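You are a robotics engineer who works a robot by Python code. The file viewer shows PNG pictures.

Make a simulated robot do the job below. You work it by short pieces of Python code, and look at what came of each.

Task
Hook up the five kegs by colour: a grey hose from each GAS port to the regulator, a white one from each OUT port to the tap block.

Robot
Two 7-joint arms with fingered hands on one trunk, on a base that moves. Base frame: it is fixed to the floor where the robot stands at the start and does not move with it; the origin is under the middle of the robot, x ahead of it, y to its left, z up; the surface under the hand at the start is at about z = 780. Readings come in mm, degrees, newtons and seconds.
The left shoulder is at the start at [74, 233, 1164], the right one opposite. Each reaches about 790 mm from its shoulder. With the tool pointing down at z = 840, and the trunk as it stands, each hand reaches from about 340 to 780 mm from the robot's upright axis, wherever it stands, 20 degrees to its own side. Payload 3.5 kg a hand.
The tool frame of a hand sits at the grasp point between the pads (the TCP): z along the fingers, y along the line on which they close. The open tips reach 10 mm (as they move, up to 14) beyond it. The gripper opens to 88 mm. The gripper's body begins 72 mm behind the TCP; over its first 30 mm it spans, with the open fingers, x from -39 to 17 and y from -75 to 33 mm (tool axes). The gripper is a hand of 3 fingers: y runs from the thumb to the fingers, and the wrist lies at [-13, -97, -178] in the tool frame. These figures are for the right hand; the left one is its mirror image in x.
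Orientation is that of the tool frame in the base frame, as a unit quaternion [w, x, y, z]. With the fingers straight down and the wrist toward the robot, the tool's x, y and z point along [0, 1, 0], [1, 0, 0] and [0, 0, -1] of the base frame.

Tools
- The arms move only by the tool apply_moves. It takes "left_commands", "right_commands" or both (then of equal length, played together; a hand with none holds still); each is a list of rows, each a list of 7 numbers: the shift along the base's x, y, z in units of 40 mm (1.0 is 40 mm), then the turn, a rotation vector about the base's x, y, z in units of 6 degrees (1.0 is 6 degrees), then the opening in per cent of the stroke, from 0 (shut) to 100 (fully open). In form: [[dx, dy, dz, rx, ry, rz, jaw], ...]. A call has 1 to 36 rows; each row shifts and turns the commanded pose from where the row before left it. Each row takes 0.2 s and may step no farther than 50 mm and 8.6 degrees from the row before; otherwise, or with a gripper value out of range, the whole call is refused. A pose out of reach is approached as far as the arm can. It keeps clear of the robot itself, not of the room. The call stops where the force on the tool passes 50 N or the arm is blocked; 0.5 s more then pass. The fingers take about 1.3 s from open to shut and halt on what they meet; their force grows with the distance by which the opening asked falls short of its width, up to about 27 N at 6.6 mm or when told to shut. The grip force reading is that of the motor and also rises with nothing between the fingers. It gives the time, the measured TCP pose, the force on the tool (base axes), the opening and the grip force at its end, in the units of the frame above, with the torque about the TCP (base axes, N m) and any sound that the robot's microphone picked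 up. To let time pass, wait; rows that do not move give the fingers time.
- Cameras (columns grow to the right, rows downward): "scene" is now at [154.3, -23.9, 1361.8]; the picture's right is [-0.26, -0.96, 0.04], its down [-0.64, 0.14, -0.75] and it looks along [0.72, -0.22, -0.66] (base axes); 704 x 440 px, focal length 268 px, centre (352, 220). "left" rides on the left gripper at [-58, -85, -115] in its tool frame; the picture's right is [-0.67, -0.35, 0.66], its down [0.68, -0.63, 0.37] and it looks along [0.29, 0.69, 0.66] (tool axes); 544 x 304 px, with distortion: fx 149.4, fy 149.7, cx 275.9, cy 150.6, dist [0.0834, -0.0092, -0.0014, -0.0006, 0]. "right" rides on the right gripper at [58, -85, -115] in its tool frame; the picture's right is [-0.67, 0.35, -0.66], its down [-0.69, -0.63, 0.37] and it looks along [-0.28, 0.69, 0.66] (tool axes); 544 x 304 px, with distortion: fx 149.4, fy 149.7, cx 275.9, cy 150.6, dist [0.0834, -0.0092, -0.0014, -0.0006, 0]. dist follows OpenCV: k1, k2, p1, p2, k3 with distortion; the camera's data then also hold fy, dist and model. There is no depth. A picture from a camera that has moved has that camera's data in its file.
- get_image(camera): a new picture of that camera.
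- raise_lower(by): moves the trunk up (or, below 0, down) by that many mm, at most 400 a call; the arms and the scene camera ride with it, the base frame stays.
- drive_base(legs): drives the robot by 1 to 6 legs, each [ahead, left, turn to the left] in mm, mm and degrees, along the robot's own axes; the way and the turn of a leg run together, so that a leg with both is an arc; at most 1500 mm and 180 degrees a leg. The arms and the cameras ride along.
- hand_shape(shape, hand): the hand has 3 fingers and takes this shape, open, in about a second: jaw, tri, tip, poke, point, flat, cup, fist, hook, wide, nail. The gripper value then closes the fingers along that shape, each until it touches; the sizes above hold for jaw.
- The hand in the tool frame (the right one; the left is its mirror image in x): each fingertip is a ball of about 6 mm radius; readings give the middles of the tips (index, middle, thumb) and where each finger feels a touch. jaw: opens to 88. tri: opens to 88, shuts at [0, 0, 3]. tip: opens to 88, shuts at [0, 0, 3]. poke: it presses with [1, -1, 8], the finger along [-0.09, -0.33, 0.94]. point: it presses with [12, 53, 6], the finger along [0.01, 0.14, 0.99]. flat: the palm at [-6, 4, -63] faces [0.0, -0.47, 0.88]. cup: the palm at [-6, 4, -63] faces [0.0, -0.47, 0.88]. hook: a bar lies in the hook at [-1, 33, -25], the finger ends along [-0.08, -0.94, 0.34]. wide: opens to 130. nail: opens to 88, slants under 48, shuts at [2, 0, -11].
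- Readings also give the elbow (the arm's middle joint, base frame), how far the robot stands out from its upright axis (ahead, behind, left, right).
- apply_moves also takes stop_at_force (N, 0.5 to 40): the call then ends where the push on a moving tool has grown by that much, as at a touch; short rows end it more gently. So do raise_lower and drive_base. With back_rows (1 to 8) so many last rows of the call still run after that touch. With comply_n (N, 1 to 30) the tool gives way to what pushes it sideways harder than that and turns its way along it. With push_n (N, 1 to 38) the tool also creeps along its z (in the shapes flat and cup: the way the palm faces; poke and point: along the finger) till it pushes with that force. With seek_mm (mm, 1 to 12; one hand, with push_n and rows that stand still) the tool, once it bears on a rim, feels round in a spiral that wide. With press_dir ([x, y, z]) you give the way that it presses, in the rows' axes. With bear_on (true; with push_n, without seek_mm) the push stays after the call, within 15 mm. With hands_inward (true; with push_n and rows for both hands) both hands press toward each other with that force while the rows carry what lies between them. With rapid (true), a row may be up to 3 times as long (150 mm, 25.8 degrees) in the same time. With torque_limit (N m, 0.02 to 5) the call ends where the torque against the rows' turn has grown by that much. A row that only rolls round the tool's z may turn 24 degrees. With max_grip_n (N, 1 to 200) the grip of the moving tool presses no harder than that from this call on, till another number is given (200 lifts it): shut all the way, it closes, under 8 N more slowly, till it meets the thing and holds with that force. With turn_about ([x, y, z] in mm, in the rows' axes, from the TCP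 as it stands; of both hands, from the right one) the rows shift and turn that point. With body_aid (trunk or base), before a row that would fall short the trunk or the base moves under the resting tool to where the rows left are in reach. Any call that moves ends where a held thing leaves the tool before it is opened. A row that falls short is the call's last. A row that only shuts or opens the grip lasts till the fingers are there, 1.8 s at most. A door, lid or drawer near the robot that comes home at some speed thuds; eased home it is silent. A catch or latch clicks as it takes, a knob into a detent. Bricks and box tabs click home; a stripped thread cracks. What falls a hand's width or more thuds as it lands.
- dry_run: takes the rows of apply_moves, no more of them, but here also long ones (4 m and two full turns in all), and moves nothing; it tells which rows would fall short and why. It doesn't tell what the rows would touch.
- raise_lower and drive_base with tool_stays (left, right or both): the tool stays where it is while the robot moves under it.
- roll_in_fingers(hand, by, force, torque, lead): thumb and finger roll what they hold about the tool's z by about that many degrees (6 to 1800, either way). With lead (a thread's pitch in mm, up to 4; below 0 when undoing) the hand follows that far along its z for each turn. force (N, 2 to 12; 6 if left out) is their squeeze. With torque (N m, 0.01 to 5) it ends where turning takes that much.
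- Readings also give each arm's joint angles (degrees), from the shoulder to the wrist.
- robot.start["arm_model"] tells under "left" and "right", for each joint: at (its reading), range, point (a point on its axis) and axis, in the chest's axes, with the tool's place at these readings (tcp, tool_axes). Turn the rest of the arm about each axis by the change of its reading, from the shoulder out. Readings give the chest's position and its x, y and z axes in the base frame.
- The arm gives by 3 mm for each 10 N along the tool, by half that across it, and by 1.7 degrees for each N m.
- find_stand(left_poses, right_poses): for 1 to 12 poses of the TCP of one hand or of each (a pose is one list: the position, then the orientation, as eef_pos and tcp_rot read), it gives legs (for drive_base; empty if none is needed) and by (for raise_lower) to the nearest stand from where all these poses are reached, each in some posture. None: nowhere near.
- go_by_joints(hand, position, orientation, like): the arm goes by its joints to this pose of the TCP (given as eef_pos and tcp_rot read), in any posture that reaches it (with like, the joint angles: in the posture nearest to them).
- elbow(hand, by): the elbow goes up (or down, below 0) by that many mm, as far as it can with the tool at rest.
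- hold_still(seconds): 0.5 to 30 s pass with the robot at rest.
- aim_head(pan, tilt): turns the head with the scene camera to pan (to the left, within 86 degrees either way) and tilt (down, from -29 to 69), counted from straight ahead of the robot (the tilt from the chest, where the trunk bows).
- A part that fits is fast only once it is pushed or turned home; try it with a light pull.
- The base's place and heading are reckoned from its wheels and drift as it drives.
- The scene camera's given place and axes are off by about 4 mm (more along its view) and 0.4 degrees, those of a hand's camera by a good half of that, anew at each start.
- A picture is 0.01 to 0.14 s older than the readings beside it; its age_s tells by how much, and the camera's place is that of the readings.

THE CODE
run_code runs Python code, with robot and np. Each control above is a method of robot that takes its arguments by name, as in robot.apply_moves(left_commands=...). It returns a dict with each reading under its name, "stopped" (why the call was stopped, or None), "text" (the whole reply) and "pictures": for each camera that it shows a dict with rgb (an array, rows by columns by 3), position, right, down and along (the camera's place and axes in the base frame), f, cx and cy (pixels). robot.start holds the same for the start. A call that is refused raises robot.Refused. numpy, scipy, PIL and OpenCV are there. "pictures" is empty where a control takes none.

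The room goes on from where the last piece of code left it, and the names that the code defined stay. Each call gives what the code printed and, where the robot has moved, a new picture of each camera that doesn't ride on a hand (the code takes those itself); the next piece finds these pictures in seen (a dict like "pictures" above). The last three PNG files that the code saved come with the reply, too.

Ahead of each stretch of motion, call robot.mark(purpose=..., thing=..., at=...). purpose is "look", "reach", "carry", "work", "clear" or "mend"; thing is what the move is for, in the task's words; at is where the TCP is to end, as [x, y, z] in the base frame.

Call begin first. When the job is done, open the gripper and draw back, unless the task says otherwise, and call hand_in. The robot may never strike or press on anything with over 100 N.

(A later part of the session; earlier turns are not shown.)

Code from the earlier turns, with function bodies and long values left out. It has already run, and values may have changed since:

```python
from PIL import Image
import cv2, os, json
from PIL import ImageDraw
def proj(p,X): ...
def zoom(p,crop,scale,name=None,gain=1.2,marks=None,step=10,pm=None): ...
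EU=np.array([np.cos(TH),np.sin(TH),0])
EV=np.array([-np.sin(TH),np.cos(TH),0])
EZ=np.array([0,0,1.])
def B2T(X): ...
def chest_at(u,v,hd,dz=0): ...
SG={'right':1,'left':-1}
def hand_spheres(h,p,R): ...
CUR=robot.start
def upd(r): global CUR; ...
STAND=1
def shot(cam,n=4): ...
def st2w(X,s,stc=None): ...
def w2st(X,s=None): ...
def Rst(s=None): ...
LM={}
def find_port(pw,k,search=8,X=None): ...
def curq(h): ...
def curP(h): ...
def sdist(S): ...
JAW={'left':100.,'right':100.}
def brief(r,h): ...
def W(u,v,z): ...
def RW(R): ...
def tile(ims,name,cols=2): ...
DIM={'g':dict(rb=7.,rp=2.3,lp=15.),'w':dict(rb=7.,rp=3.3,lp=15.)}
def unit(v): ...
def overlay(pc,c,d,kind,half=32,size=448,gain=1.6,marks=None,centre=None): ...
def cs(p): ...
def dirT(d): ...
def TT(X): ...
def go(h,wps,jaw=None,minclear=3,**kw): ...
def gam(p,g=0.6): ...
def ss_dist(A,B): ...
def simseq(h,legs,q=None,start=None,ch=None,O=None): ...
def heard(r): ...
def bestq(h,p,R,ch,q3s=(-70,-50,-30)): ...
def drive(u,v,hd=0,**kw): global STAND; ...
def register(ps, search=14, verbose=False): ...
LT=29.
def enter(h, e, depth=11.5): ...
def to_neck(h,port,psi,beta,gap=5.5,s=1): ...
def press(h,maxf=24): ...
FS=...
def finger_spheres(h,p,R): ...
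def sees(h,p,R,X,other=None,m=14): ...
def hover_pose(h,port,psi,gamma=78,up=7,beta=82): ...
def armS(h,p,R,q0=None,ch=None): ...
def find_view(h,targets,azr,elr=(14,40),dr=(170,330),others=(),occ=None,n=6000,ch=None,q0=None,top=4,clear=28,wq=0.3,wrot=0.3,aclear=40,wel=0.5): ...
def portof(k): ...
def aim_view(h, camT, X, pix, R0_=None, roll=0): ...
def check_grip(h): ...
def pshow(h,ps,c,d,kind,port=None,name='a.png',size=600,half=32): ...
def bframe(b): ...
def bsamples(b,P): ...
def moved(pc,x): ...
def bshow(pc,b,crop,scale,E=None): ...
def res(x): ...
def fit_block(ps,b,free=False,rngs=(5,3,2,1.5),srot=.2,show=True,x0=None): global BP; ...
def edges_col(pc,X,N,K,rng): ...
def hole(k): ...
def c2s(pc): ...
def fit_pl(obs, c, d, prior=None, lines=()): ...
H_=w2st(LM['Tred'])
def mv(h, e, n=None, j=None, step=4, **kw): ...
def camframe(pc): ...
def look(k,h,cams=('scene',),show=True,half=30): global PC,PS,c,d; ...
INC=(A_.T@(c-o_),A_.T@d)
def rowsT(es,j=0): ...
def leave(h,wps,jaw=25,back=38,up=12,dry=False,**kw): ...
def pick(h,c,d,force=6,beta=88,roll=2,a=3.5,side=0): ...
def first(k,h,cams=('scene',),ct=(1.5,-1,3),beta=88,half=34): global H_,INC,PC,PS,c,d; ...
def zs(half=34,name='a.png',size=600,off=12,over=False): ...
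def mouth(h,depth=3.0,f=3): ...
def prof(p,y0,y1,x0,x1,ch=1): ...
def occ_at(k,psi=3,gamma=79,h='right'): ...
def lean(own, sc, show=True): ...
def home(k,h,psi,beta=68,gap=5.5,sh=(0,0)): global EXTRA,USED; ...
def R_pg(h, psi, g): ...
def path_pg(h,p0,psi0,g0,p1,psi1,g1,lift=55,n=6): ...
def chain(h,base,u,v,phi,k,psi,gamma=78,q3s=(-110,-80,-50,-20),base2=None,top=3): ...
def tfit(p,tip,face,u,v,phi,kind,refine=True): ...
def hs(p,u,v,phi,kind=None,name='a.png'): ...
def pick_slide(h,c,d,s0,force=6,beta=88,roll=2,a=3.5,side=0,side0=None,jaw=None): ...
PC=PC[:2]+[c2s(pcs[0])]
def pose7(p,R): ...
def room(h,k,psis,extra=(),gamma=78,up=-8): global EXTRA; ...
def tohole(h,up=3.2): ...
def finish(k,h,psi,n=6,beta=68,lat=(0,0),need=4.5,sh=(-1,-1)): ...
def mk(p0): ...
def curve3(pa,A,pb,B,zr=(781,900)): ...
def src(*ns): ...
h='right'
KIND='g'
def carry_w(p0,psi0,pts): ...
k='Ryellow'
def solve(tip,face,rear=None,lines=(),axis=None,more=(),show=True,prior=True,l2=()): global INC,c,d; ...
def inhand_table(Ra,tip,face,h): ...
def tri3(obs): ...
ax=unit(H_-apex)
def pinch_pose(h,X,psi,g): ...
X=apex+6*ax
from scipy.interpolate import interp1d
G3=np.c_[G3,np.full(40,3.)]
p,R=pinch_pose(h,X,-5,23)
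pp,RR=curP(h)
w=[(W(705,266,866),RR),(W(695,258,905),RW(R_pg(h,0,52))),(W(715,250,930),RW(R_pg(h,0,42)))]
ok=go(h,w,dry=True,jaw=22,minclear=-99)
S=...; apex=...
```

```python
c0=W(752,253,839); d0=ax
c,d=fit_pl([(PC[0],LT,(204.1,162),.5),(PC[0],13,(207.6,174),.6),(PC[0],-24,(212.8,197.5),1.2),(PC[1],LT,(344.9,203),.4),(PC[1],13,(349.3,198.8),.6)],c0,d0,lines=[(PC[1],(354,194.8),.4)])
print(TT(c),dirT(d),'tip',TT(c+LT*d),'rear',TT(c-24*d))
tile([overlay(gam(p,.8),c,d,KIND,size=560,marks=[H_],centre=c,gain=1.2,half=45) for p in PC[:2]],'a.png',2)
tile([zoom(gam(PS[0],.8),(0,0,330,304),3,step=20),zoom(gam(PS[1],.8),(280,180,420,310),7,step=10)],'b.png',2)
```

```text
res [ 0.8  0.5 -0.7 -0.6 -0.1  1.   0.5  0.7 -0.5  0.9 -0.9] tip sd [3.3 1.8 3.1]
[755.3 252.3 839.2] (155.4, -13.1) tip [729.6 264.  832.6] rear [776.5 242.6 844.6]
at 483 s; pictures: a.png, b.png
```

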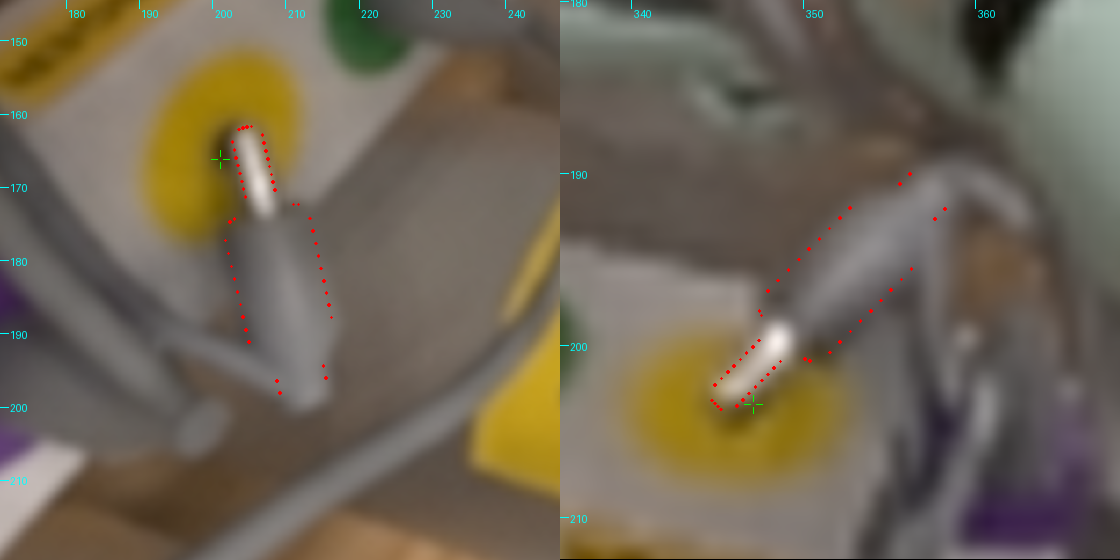

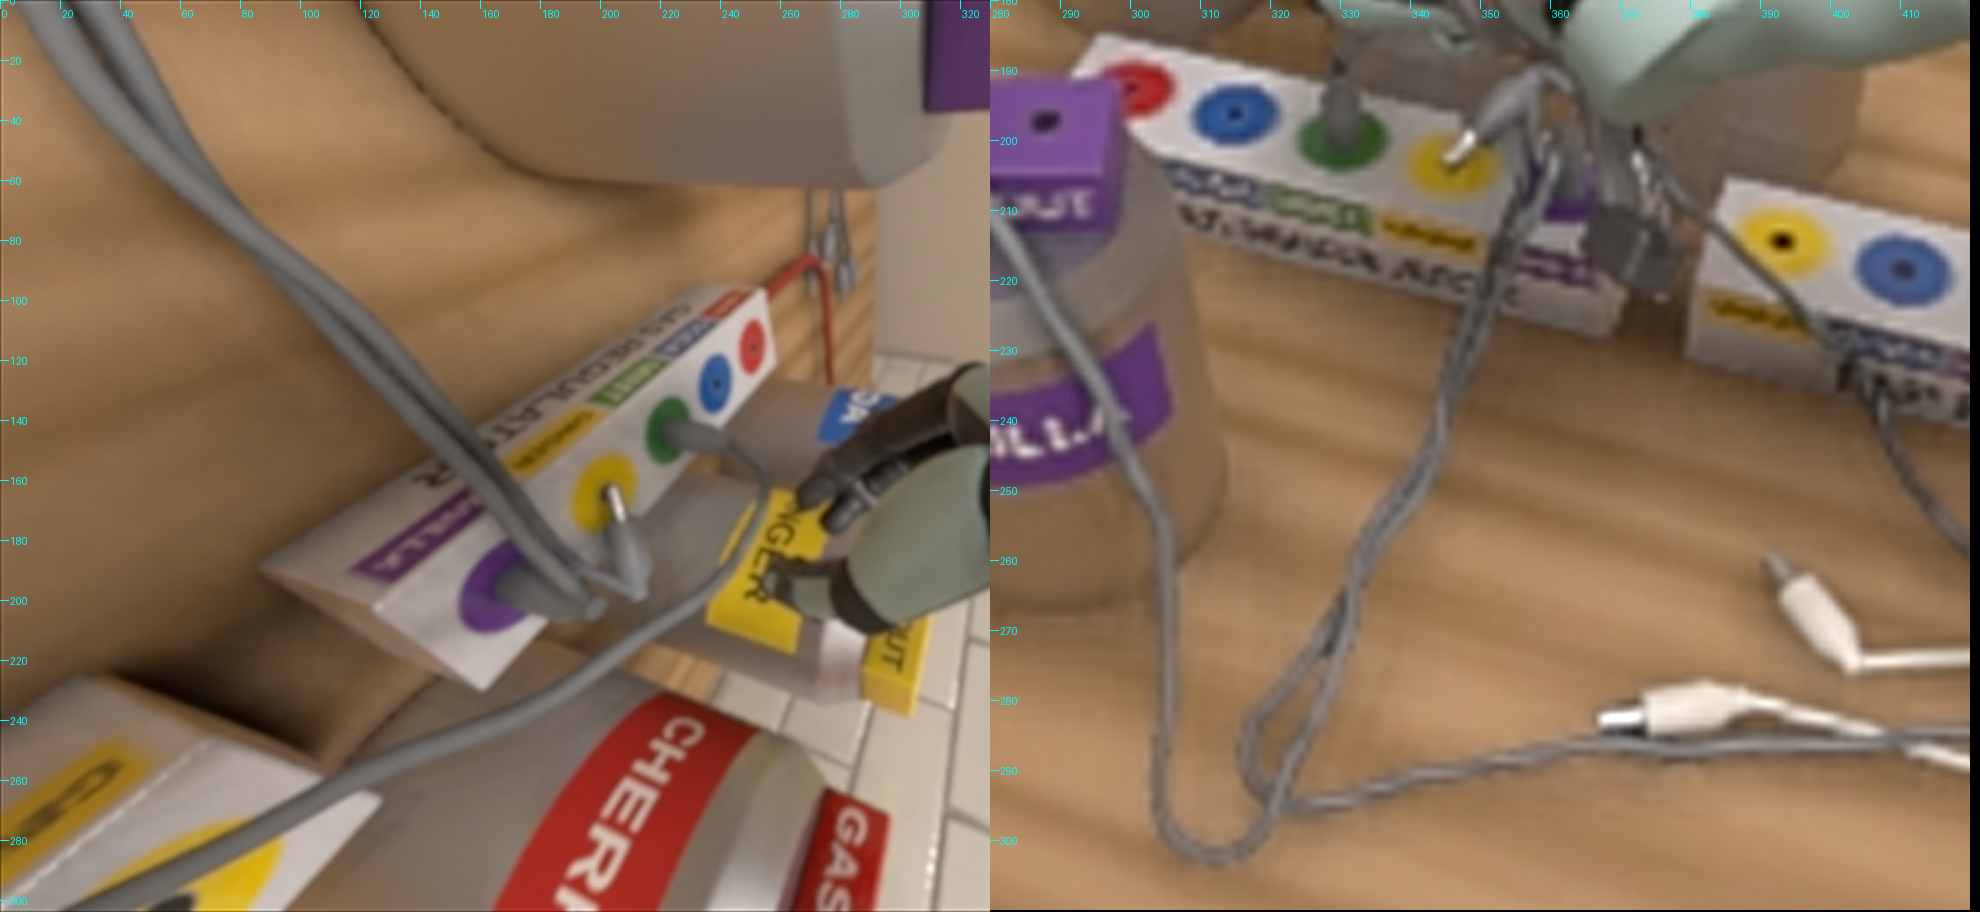

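```python
cT,dT=c.copy(),d.copy(); PC_old=list(PC)
G=c-13*d; R=RW(R_pg(h,-12,18)); p=G-R@np.array([0,-1,3.])
w=[(W(742,249,915),RW(R_pg(h,-7,28))),(p-28*R[:,2],R)]
F=finger_spheres(h,p,R); F[:10,:3]+=8*R[:,1]; print(sdist(F),sdist(hand_spheres(h,p,R)))
simseq(h,[('pre',w),('in',[(p,R)])])
robot.mark(purpose='mend',thing='grey plug that tipped over on the regulator',at=[float(x) for x in p])
go(h,w,jaw=29,vmax=18,minclear=0)
look(k,h,('scene',),show=False); c,d=cT,dT
tile([overlay(gam(p_,.8),c,d,KIND,size=600,marks=[H_],centre=c,gain=1.3,half=45) for p_ in PC[:1]],'a.png',1)
```

```text
(-3, 'yellow', 7) (7, 'post0', 2)
pre 6 {'qend': array([  95.,   20., -103.,   47.,  113.,  -31.,  -12.]), 'err': 0.0, 'marg': 33, 'clear': (18, 'post0', 2)}
in 3 {'qend': array([ 91.,  17., -99.,  38., 115., -32., -20.]), 'err': 0.0, 'marg': 36, 'clear': (6, 'post0', 2)}
t 485.1 stop=None | T [757.7 249.5 871.6] F [ 0.2  0.2 -0.4] w 26.0 gf 0.2 q [  95   22 -101   49  109  -32   -9] || right joints allow a turn about the tool's z of: [0.0, -20.0]
right 93 shift [ 0.6  0.2 -1.9] [ 0.17 -0.17  0.14]
scene 83 shift [-0.6  0.1 -0.4] [ 0.05 -0.04 -0.09]
rms 0.22 [ 27.7  122.    17.6   21.17  -2.7  -20.95]
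tip-hole [-1.4 -6.1 32. ] dir [-0.93  0.27 -0.26]
at 485 s; pictures: scene, a.png
```

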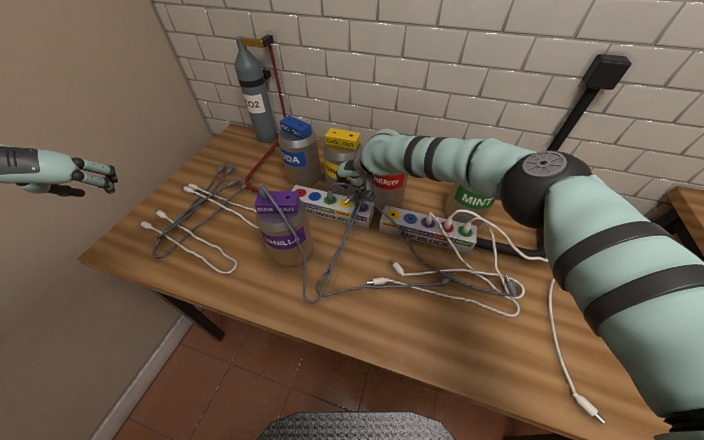

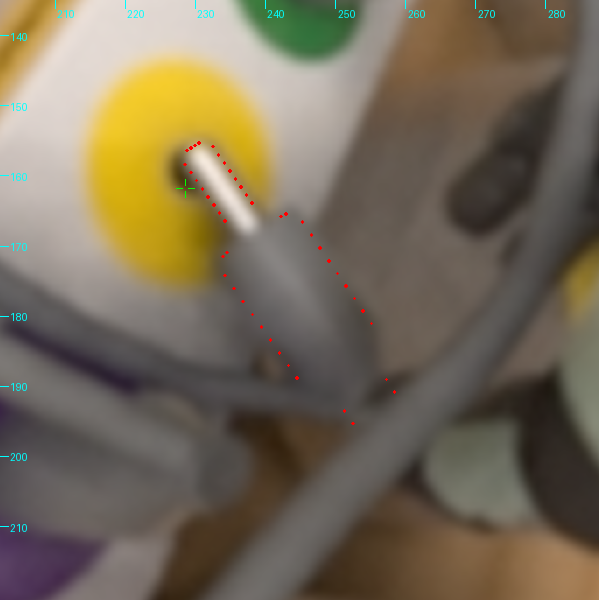

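```python
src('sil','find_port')
def topP(pc,X,half=20,s=14,z=None,gain=1.2,marks=()):
    t=B2T(st2w(X,STAND)); n=int(2*half*s); us=t[0]+half-(np.arange(n)+.5)/s; vs=t[1]+half-(np.arange(n)+.5)/s; V,U=np.meshgrid(vs,us)
    P=w2st(U.ravel()[:,None]*EU+V.ravel()[:,None]*EV+(t[2] if z is None else z)*EZ); uv=proj(pc,P).astype(np.float32)-.5
    a=cv2.remap(np.asarray(gam(pc,.8)['rgb'],np.float32),uv[:,0].reshape(n,n),uv[:,1].reshape(n,n),cv2.INTER_CUBIC); im=Image.fromarray(np.clip(a*gain,0,255).astype(np.uint8)); dr=ImageDraw.Draw(im,'RGBA')
    for r_ in(3,16): dr.ellipse([(half-r_)*s,(half-r_)*s,(half+r_)*s,(half+r_)*s],outline=(255,0,0,160))
    return im
tile([topP(PC_old[0],H_),topP(PC[0],H_),topP(PC_old[1],H_)],'a.png',3)
```

```text
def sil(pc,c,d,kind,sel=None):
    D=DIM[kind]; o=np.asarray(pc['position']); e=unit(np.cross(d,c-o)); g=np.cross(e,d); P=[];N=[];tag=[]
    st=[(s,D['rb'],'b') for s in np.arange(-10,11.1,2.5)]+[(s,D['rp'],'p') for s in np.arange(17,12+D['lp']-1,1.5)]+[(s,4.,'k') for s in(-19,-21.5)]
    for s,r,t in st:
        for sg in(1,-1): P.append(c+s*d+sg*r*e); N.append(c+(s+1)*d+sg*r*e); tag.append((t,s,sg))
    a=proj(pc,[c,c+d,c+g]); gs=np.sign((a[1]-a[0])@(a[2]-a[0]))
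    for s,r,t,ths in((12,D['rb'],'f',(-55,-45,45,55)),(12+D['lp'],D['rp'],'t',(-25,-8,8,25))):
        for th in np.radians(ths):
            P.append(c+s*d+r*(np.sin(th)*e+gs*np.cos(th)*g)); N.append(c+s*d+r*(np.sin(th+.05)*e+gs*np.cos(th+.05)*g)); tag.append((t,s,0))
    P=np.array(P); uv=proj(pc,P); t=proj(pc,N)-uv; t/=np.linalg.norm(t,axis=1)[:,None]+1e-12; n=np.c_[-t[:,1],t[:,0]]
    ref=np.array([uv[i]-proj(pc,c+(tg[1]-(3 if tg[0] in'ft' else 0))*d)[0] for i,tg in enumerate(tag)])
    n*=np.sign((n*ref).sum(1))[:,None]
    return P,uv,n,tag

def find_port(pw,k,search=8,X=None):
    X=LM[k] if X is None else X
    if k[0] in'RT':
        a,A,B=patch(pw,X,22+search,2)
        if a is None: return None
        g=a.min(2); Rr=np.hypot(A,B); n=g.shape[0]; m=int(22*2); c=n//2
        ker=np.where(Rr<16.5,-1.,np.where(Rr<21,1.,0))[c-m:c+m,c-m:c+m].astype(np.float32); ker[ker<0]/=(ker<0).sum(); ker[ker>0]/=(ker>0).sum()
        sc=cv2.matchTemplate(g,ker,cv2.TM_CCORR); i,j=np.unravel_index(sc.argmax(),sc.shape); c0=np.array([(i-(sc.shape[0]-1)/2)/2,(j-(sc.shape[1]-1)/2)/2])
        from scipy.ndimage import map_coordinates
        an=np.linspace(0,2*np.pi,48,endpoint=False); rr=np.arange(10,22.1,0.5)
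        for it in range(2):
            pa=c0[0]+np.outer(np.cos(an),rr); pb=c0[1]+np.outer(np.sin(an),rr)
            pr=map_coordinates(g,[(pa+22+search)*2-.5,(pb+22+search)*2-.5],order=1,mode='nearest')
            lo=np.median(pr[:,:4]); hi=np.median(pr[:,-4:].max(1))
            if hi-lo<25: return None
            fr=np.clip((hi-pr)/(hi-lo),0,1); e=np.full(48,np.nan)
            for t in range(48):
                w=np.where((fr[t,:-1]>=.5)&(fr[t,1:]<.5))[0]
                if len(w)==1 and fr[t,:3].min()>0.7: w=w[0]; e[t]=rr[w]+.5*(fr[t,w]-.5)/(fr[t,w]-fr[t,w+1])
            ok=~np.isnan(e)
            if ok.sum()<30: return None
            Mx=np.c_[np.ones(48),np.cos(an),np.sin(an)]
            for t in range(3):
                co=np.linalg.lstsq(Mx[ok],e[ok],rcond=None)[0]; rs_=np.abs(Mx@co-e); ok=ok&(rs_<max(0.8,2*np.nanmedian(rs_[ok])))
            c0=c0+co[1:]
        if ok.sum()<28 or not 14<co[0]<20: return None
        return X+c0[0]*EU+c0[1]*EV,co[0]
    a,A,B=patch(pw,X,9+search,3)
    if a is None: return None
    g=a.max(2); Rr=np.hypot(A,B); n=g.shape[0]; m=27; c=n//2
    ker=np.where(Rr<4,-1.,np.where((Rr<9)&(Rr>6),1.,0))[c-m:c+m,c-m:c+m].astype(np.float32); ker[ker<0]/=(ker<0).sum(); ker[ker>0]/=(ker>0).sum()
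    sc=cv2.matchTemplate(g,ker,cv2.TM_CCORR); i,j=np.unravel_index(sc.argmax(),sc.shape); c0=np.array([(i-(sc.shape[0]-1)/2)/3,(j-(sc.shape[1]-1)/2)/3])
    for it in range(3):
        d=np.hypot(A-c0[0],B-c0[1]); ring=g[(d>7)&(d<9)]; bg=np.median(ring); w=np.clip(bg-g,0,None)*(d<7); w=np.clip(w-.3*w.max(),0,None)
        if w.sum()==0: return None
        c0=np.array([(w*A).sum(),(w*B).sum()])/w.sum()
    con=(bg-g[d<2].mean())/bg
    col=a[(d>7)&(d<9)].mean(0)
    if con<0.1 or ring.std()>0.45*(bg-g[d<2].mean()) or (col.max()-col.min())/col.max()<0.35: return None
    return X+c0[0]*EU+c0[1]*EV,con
at 485 s; pictures: a.png
```

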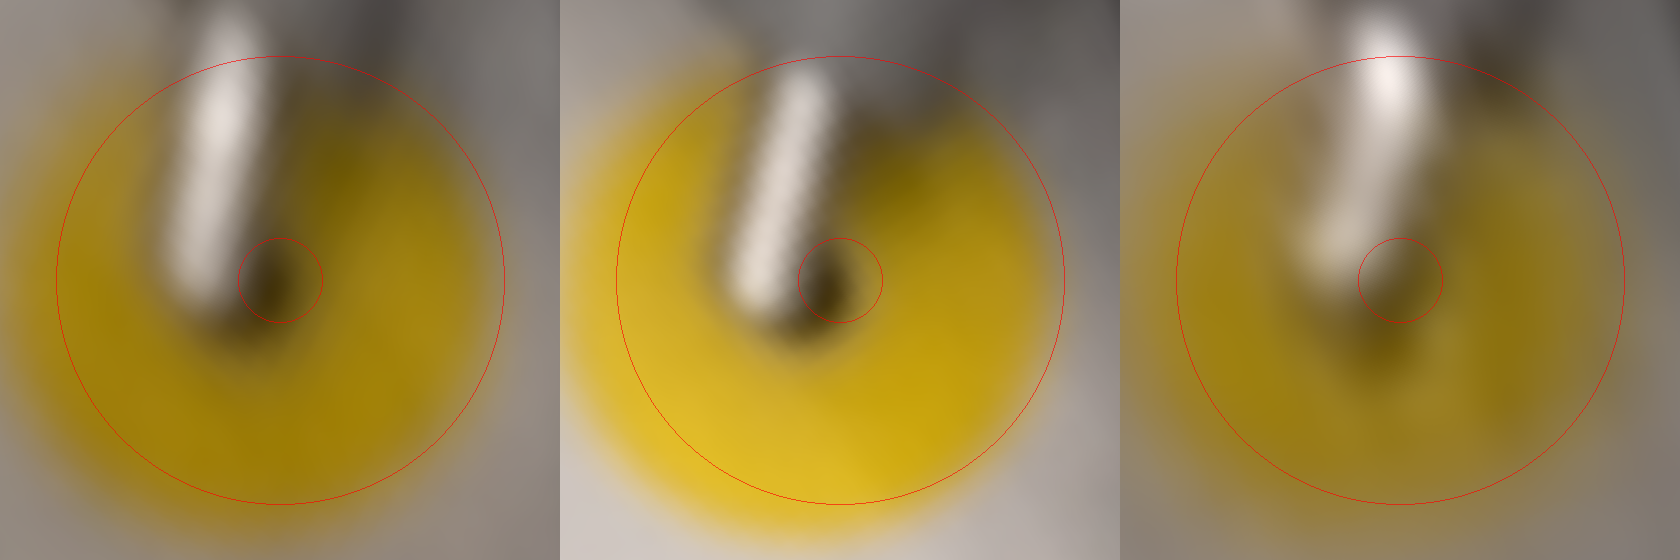

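```python
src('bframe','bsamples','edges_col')
for nm,pc in(('own old',PC_old[0]),('own',PC[0]),('scene old',PC_old[1]),('scene raw',cs(S))):
    pw=dict(pc); pw['position']=st2w(pc['position'],STAND)
    for kk in('right','down','along'): pw[kk]=Rst()@np.asarray(pc[kk])
    out={}
    for kk in('Rred','Rblue','Rgreen','Ryellow','Rpurple','Tyellow','Tblue'):
        try: f_=find_port(pw,kk,5)
        except Exception as e: f_=None
        if f_ is not None: out[kk]=(B2T(f_[0]-LM[kk])[:2].round(1).tolist(),round(f_[1],1))
    print(nm,out)
tile([topP(p_,w2st(LM[kk]),half=24,s=8) for p_ in (PC_old[0],PC[0],PC_old[1]) for kk in('Rred','Rblue','Rgreen','Ryellow','Rpurple')],'a.png',5)
```

```text
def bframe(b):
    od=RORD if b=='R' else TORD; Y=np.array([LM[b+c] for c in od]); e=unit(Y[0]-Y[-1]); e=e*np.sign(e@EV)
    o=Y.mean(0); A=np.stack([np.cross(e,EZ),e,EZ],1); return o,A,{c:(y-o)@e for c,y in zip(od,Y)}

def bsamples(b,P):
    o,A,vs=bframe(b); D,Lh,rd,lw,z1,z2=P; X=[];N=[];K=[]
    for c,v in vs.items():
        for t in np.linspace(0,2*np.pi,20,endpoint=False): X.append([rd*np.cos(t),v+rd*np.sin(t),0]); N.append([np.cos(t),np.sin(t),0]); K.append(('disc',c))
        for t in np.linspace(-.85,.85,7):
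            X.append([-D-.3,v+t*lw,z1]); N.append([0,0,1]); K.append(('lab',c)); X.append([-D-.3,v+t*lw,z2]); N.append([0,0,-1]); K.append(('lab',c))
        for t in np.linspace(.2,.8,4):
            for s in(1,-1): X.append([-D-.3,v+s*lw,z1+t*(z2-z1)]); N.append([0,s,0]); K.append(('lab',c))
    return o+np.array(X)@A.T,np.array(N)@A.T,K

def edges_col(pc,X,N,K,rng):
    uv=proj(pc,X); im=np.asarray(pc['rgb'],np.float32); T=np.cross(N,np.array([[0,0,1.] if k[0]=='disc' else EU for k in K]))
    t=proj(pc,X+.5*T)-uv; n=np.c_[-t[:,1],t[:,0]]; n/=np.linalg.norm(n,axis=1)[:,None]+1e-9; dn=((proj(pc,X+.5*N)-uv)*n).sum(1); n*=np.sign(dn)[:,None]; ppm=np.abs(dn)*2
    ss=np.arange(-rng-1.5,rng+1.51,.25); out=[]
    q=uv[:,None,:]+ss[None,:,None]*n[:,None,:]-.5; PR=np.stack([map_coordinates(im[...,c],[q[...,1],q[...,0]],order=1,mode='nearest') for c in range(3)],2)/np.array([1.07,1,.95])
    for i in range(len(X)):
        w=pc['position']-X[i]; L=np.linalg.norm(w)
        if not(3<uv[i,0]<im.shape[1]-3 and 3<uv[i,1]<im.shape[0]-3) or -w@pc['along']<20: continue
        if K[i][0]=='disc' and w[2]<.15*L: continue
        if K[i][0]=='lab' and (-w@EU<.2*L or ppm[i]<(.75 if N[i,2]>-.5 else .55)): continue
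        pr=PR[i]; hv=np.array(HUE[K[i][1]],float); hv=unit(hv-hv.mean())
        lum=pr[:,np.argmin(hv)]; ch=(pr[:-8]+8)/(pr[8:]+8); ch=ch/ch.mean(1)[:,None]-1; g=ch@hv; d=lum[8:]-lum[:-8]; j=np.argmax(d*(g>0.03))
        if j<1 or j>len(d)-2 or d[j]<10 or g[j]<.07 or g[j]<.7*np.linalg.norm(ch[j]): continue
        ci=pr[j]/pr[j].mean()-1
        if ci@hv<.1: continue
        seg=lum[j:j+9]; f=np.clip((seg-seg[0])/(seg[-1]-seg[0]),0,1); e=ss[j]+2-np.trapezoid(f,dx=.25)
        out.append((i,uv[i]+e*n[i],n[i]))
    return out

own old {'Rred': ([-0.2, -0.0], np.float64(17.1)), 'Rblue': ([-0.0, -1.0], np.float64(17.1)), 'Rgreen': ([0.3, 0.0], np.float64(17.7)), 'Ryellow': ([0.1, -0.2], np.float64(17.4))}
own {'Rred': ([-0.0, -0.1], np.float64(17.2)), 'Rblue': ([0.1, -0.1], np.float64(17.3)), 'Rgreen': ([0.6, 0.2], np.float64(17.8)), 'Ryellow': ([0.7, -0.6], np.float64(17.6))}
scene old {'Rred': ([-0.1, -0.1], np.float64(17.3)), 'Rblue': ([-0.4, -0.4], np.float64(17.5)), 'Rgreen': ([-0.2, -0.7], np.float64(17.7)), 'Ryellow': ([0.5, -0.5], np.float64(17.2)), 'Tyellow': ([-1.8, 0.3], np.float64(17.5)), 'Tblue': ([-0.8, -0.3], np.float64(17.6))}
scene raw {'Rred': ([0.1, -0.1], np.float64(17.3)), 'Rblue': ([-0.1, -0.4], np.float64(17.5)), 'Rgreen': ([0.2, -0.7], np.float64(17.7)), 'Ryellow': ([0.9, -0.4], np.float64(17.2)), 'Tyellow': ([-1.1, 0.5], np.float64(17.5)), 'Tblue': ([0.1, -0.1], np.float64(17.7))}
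at 485 s; pictures: a.png
```

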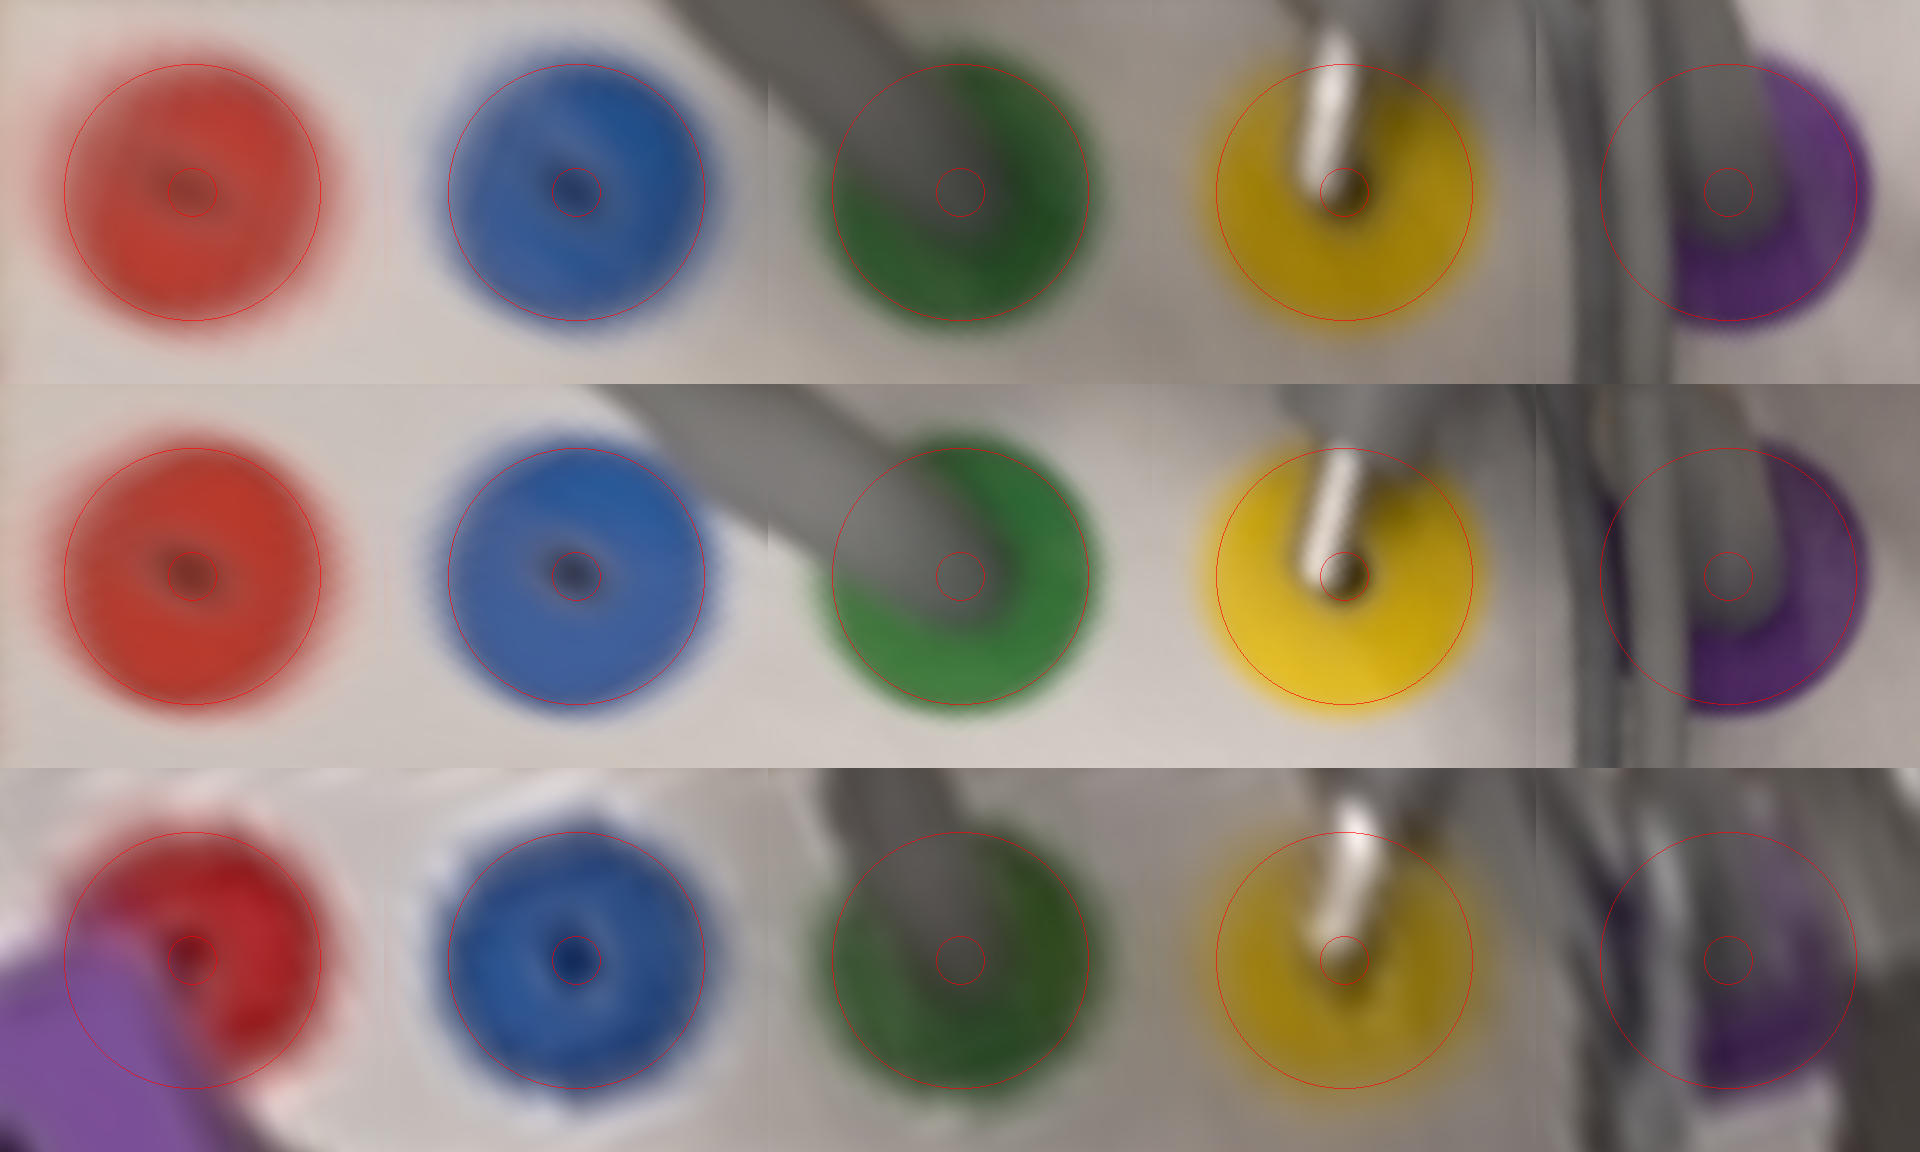

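```python
def look(k,h,cams=('scene',),show=False,half=30):
    global PS,PC,c,d,H_
    PS=[shot(h)]+[shot(x) for x in cams]; pcs,E=fit_block(PS,k[0],rngs=(3,2,1.3)); PC=[c2s(p) for p in pcs]
    o_,A_=camframe(PC[0]); c=o_+A_@INC[0]; d=A_@INC[1]; H_=w2st(LM[k]); print('tip-hole',B2T(c+LT*d-H_).round(1),'dir',B2T(d).round(2))
H_=w2st(LM[k]); print(DIM)
c,d=fit_pl([(PC[0],LT,(230.4,156.4),.5),(PC[0],13,(238.2,168.5),.6),(PC_old[0],LT,(204.1,162),.5),(PC_old[0],13,(207.6,174),.6),(PC_old[0],-24,(212.8,197.5),1.2),(PC_old[1],LT,(344.9,203),.4)],cT,dT,lines=[(PC_old[1],(354,194.8),.4),(PC[0],(249,184),.8)],prior=lambda c,d:[((c+12*d)[2]-836.3)/.7])
print(TT(c),dirT(d))
G=c-13*d; p=G-R@np.array([0,-1,3.])-1.0*R[:,1]+1.2*EZ
r=go(h,[(p,R)],vmax=5,stop_at_force=3,smooth=0,minclear=-99,check=False,jaw=27); print(B2T(curP(h)[0]-p))
Ra=shot(h); tile([zoom(gam(Ra,.8),(205,125,315,235),6,gain=1.35,step=5)],'a.png',1); print(CUR[h+'_fingertips'])
```

```text
{'g': {'rb': 7.0, 'rp': 2.4, 'lp': 17.0}, 'w': {'rb': 7.3, 'rp': 4.0, 'lp': 17.0}}
res [-0.7 -0.5  0.4 -0.2  1.   0.8 -0.8 -0.3 -0.2  1.2  0.5  0.4 -0.9 -0.1] tip sd [0.9 0.9 1.3]
[755.8 252.3 838.8] (154.7, -13.2)
t 487.0 stop=None | T [767.9 247.5 846.3] F [ 0.3 -0.1  0.5] w 25.3 gf 0.0 q [ 90  18 -97  41 110 -32 -17] || right joints allow a turn about the tool's z of: [0.0, -10.0]
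[1.52 0.41 0.47]
[[4.5, 18.1, 3.6], [-8.8, 18.6, 3.7], [0.5, -19.3, 2.6]]
at 487 s; pictures: scene, a.png
```

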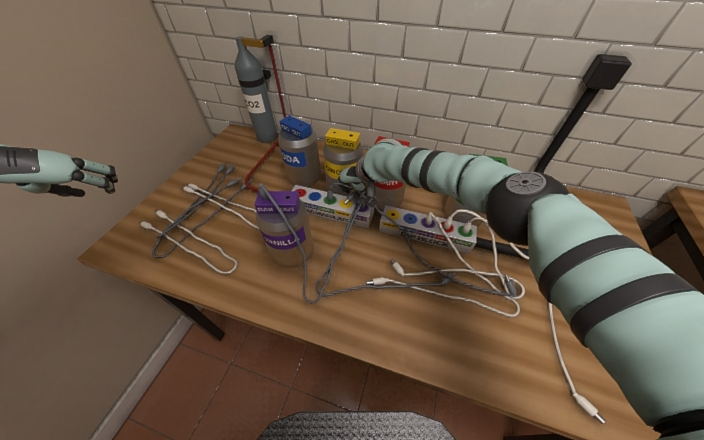

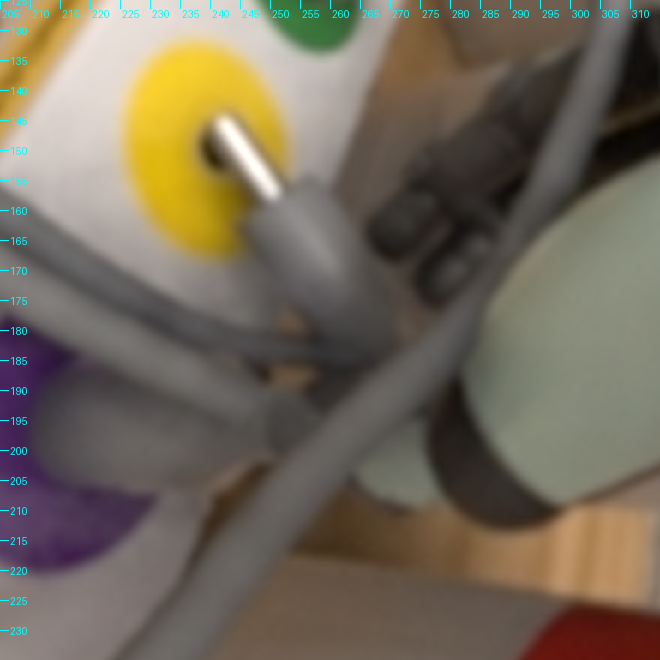

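```python
cT,dT=c.copy(),d.copy()
look(k,h,('scene',)); pp,RR=curP(h); o0,A0=camframe(cs(PS[0])); o_,A_=camframe(PC[0])
def totool(X): return RR.T@(o0+A0@A_.T@(X-o_)-pp)
print('c',totool(cT).round(1),'rear',totool(cT-24*dT).round(1),'tip',totool(cT+LT*dT).round(1), proj(PC[0],[cT+LT*dT,cT+13*dT,cT-24*dT]).round(1))
```

```text
right 88 shift [ 0.7  1.8 -2.4] [ 0.14 -0.07  0.17]
scene 81 shift [-0.6 -0.  -0.2] [ 0.03 -0.03 -0.06]
rms 0.19 [ 27.7  122.    17.6   21.17  -2.7  -20.95]
tip-hole [ 7.5 -8.   6.6] dir [-0.93  0.28 -0.26]
c [13.8 -0.3  1.2] rear [-9.5 -5.6  2.8] tip [42.   6.1 -0.7] [[242.3 146.1]
 [251.6 159.8]
 [271.7 189.8]]
at 487 s; pictures: none, as the robot has not moved
```

```python
e=RR@np.array([2.8,-1,-.8])
r=upd(robot.apply_moves(right_commands=[list(e/80)+[0,0,0,27],list(e/80)+[0,0,0,24],[0,0,0,0,0,0,0]],max_grip_n=7)); JAW[h]=0; brief(r,h); print(CUR[h+'_fingertips'])
Ra=shot(h); tile([zoom(gam(Ra,.8),(205,125,315,235),6,gain=1.35,step=5)],'a.png',1)
```

```text
t 488.5 stop=None | T [762.8 246.8 845.7] F [-0.5 -0.7  0. ] w 18.4 gf 6.7 q [ 91  19 -98  43 109 -32 -15] || right_touch: [[5.6, 9.2, 2.4], -, [3.3, -4.6, 2.4]] ; right joints allow a turn about the tool's z of: [0.0, -10.0]
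[[5.3, 13.9, 1.9], [-9.1, 13.7, 1.1], [0.0, -9.1, 1.6]]
at 488 s; pictures: scene, a.png
```

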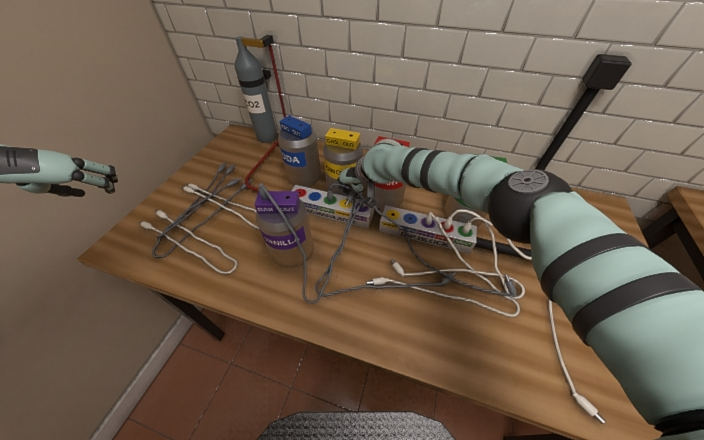

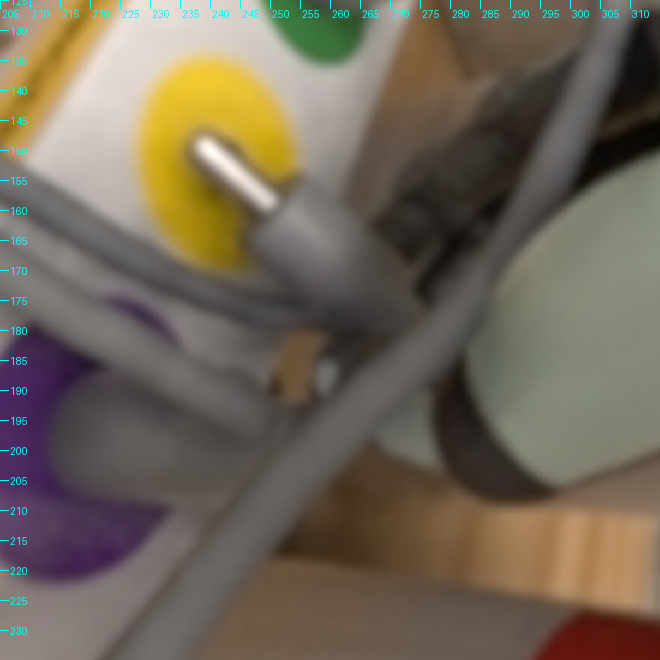

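```python
look(k,h,('scene',)); pp,RR=curP(h); o0,A0=camframe(cs(PS[0])); o_,A_=camframe(PC[0])
c,d=fit_pl([(PC[0],LT,(238,148.8),.5),(PC[0],13,(250.8,159.6),.6)],cT,dT,lines=[(PC[0],(263,170),1.)],prior=lambda c,d:[((c+12*d)[2]-836.5)/1.2,(totool(c-8*d)[1]-2.3)/.7,(totool(c-8*d)[2]-2.4)/1.2])
print(TT(c),dirT(d),'tool',totool(c).round(1),'tip',totool(c+LT*d).round(1))
INC=(A_.T@(c-o_),A_.T@d); tip_t=totool(c+LT*d); d_t=unit(tip_t-totool(c)); print(d_t.round(2))
w=[]
for g,ps,up in((18,-12,9),(40,-10,10),(60,-7,9),(77,-5,7)):
    R=RW(R_pg(h,ps,g)); w.append((portof(k)+up*EZ-R@tip_t if g>18 else pp+7*EZ,R)); print(TT(w[-1][0]),B2T(R@d_t).round(2),sdist(finger_spheres(h,*w[-1])),sdist(hand_spheres(h,*w[-1])))
go(h,w,dry=True,minclear=-99,vmax=14,wmax=6)
```

```text
right 88 shift [ 1.8 -0.3 -2.8] [ 0.26 -0.08  0.22]
scene 81 shift [-0.2  0.1 -0.4] [ 0.03 -0.03 -0.06]
rms 0.21 [ 27.7  122.    17.6   21.17  -2.7  -20.95]
tip-hole [ 4.4 -7.9  6.9] dir [-0.93  0.28 -0.26]
res [ 0.5 -0.6 -1.   1.1  2.1] tip sd [2.  1.8 2.4]
[752.  253.6 839.6] (167.7, -15.1) tool [13.8  3.5 -0.5] tip [42.8  3.5 -1.7]
[ 1.    0.   -0.04]
[762.8 246.8 852.7] [-0.94  0.2  -0.27] (2, 'post0', 12) (5, 'post0', 2)
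[766.  253.3 865.7] [-0.78  0.14 -0.61] (9, 'post0', 12) (12, 'post0', 2)
[755.5 256.4 874.7] [-0.53  0.07 -0.84] (8, 'post5', 6) (12, 'post0', 2)
[744.2 258.2 877.8] [-0.26  0.02 -0.96] (5, 'post5', 4) (13, 'post0', 2)
12 rows {'qend': array([  91.,   16., -113.,   69.,   11.,  -67.,   67.]), 'err': 0.0, 'marg': 26, 'clear': (3, 'post0', 2)} every row is in reach
at 488 s; pictures: scene
```

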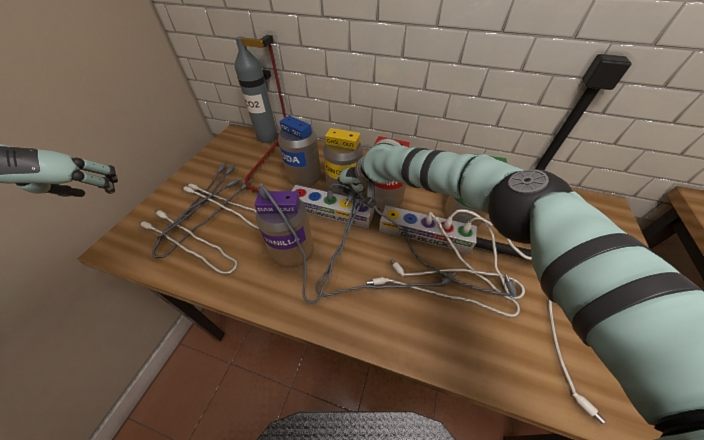

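```python
robot.mark(purpose='carry',thing='grey plug upright over the ginger regulator port',at=[float(x) for x in w[-1][0]])
go(h,w,minclear=-99,vmax=14,wmax=6); print(CUR[h+'_fingertips'])
look(k,h,('scene',)); zs(36,off=8)
```

```text
t 491.4 stop=None | T [744.1 259.  877.1] F [1.  0.3 2.6] w 11.4 gf 7.1 q [  89   18 -110   70   10  -67   65] || right_touch: [[4.9, 8.9, 2.8], -, [2.5, -5.4, 2.1]] ; right joints allow a turn about the tool's z of: [70.0, -90.0]
[[4.8, 12.4, 3.2], [-9.4, 11.0, 3.7], [0.6, -9.9, 2.1]]
right 65 shift [ 0.9  2.2 -1. ] [0.16 0.11 0.04]
scene 45 shift [ 0.4  0.1 -0.7] [-0.02 -0.02 -0.01]
rms 0.19 [ 27.7  122.    17.6   21.17  -2.7  -20.95]
tip-hole [ 2.  -0.4  6.4] dir [-0.27  0.02 -0.96]
right hole [233.2 143.1] tip [238.3 148.5] face [250.2 160.3] rear [274.7 184.6]
scene hole [345.8 202.8] tip [346.1 200.8] face [346.7 195.7] rear [347.9 183.6]
at 492 s; pictures: scene, a.png
```

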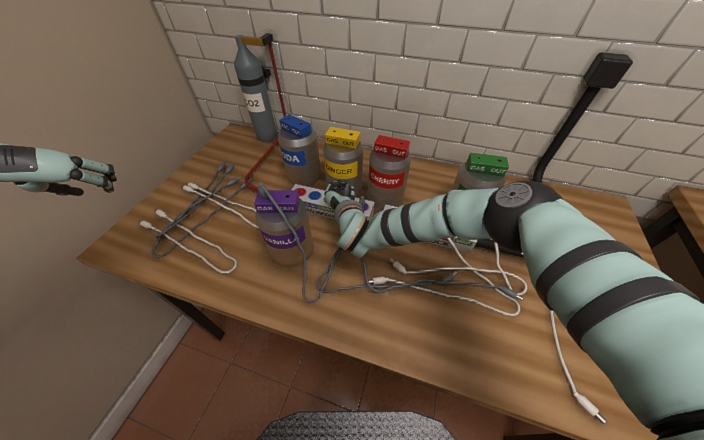

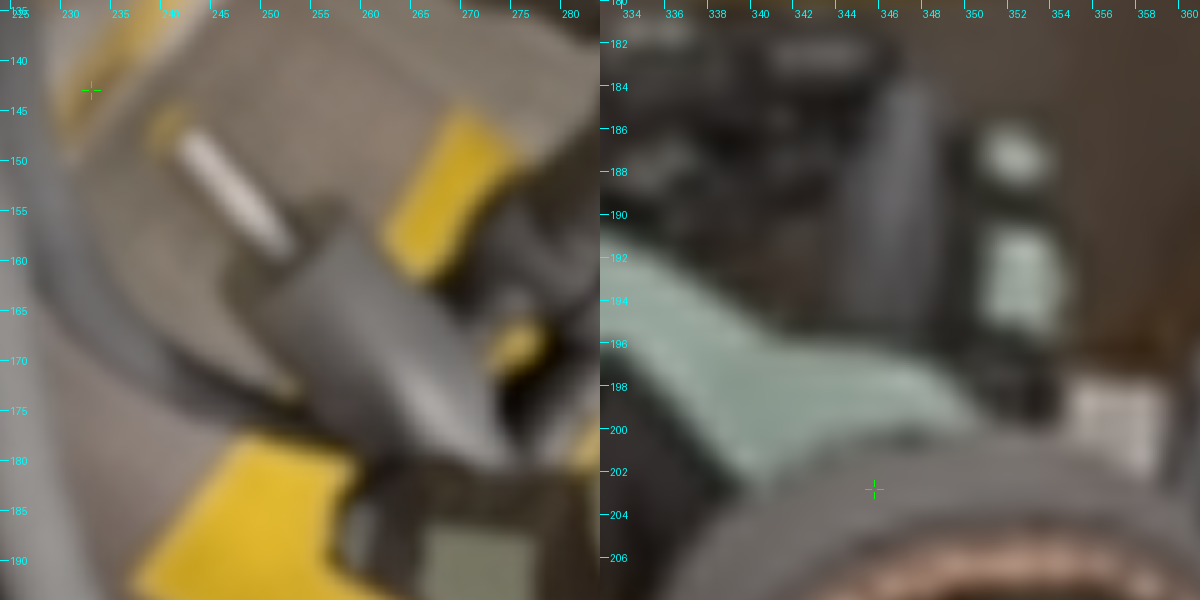

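```python
prof(PC[1],183,197,341,353)
tile([zoom(gam(PS[0],.8),(225,130,275,180),14,step=5,gain=1.35),zoom(gam(PS[0],.8),(120,40,420,304),2.6,step=20)],'b.png',2)
solve((240.6,146.2),(253.2,160.2),lines=[(346.4,193.5),(347.3,186)],axis=(266,174))
```

```text
x     [341.5 342.5 343.5 344.5 345.5 346.5 347.5 348.5 349.5 350.5 351.5 352.5]
183.5 [47 47 48 46 37 42 62 62 61 60 60 58]
184.5 [29 24 23 21 29 66 84 73 61 58 58 57]
185.5 [43 26 24 23 42 70 88 71 58 52 61 61]
186.5 [ 32  32  34  26  47  74  89  64  39  50 102 110]
187.5 [ 46  42  43  43  63  81  85  64  30  50 116 150]
188.5 [36 29 30 52 68 84 81 61 34 38 60 88]
189.5 [26 26 34 54 69 85 78 61 41 37 34 36]
190.5 [41 47 45 54 67 80 68 60 40 44 66 70]
191.5 [ 47  49  46  54  65  74  64  58  36  47 104 152]
192.5 [ 41  44  45  56  64  67  61  54  34  48 112 151]
193.5 [ 40  41  44  57  65  62  60  48  34  53 122 148]
194.5 [ 48  38  41  52  60  58  57  40  32  53 118 136]
195.5 [67 51 53 52 54 52 49 34 28 33 52 64]
196.5 [127 124 118 113 108  90  70  50  33  41  41  36]
res [ 1.   1.5 -1.3 -2.1  0.1  0.5 -0.3] tip sd [3.4 2.2 0.4]
beta 94 dir [-0.29  0.05 -0.96] tip-hole [-1.7  0.5  7.6] body-hole [ 6.7 -0.8 35.3]
at 492 s; pictures: b.png, a.png
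```

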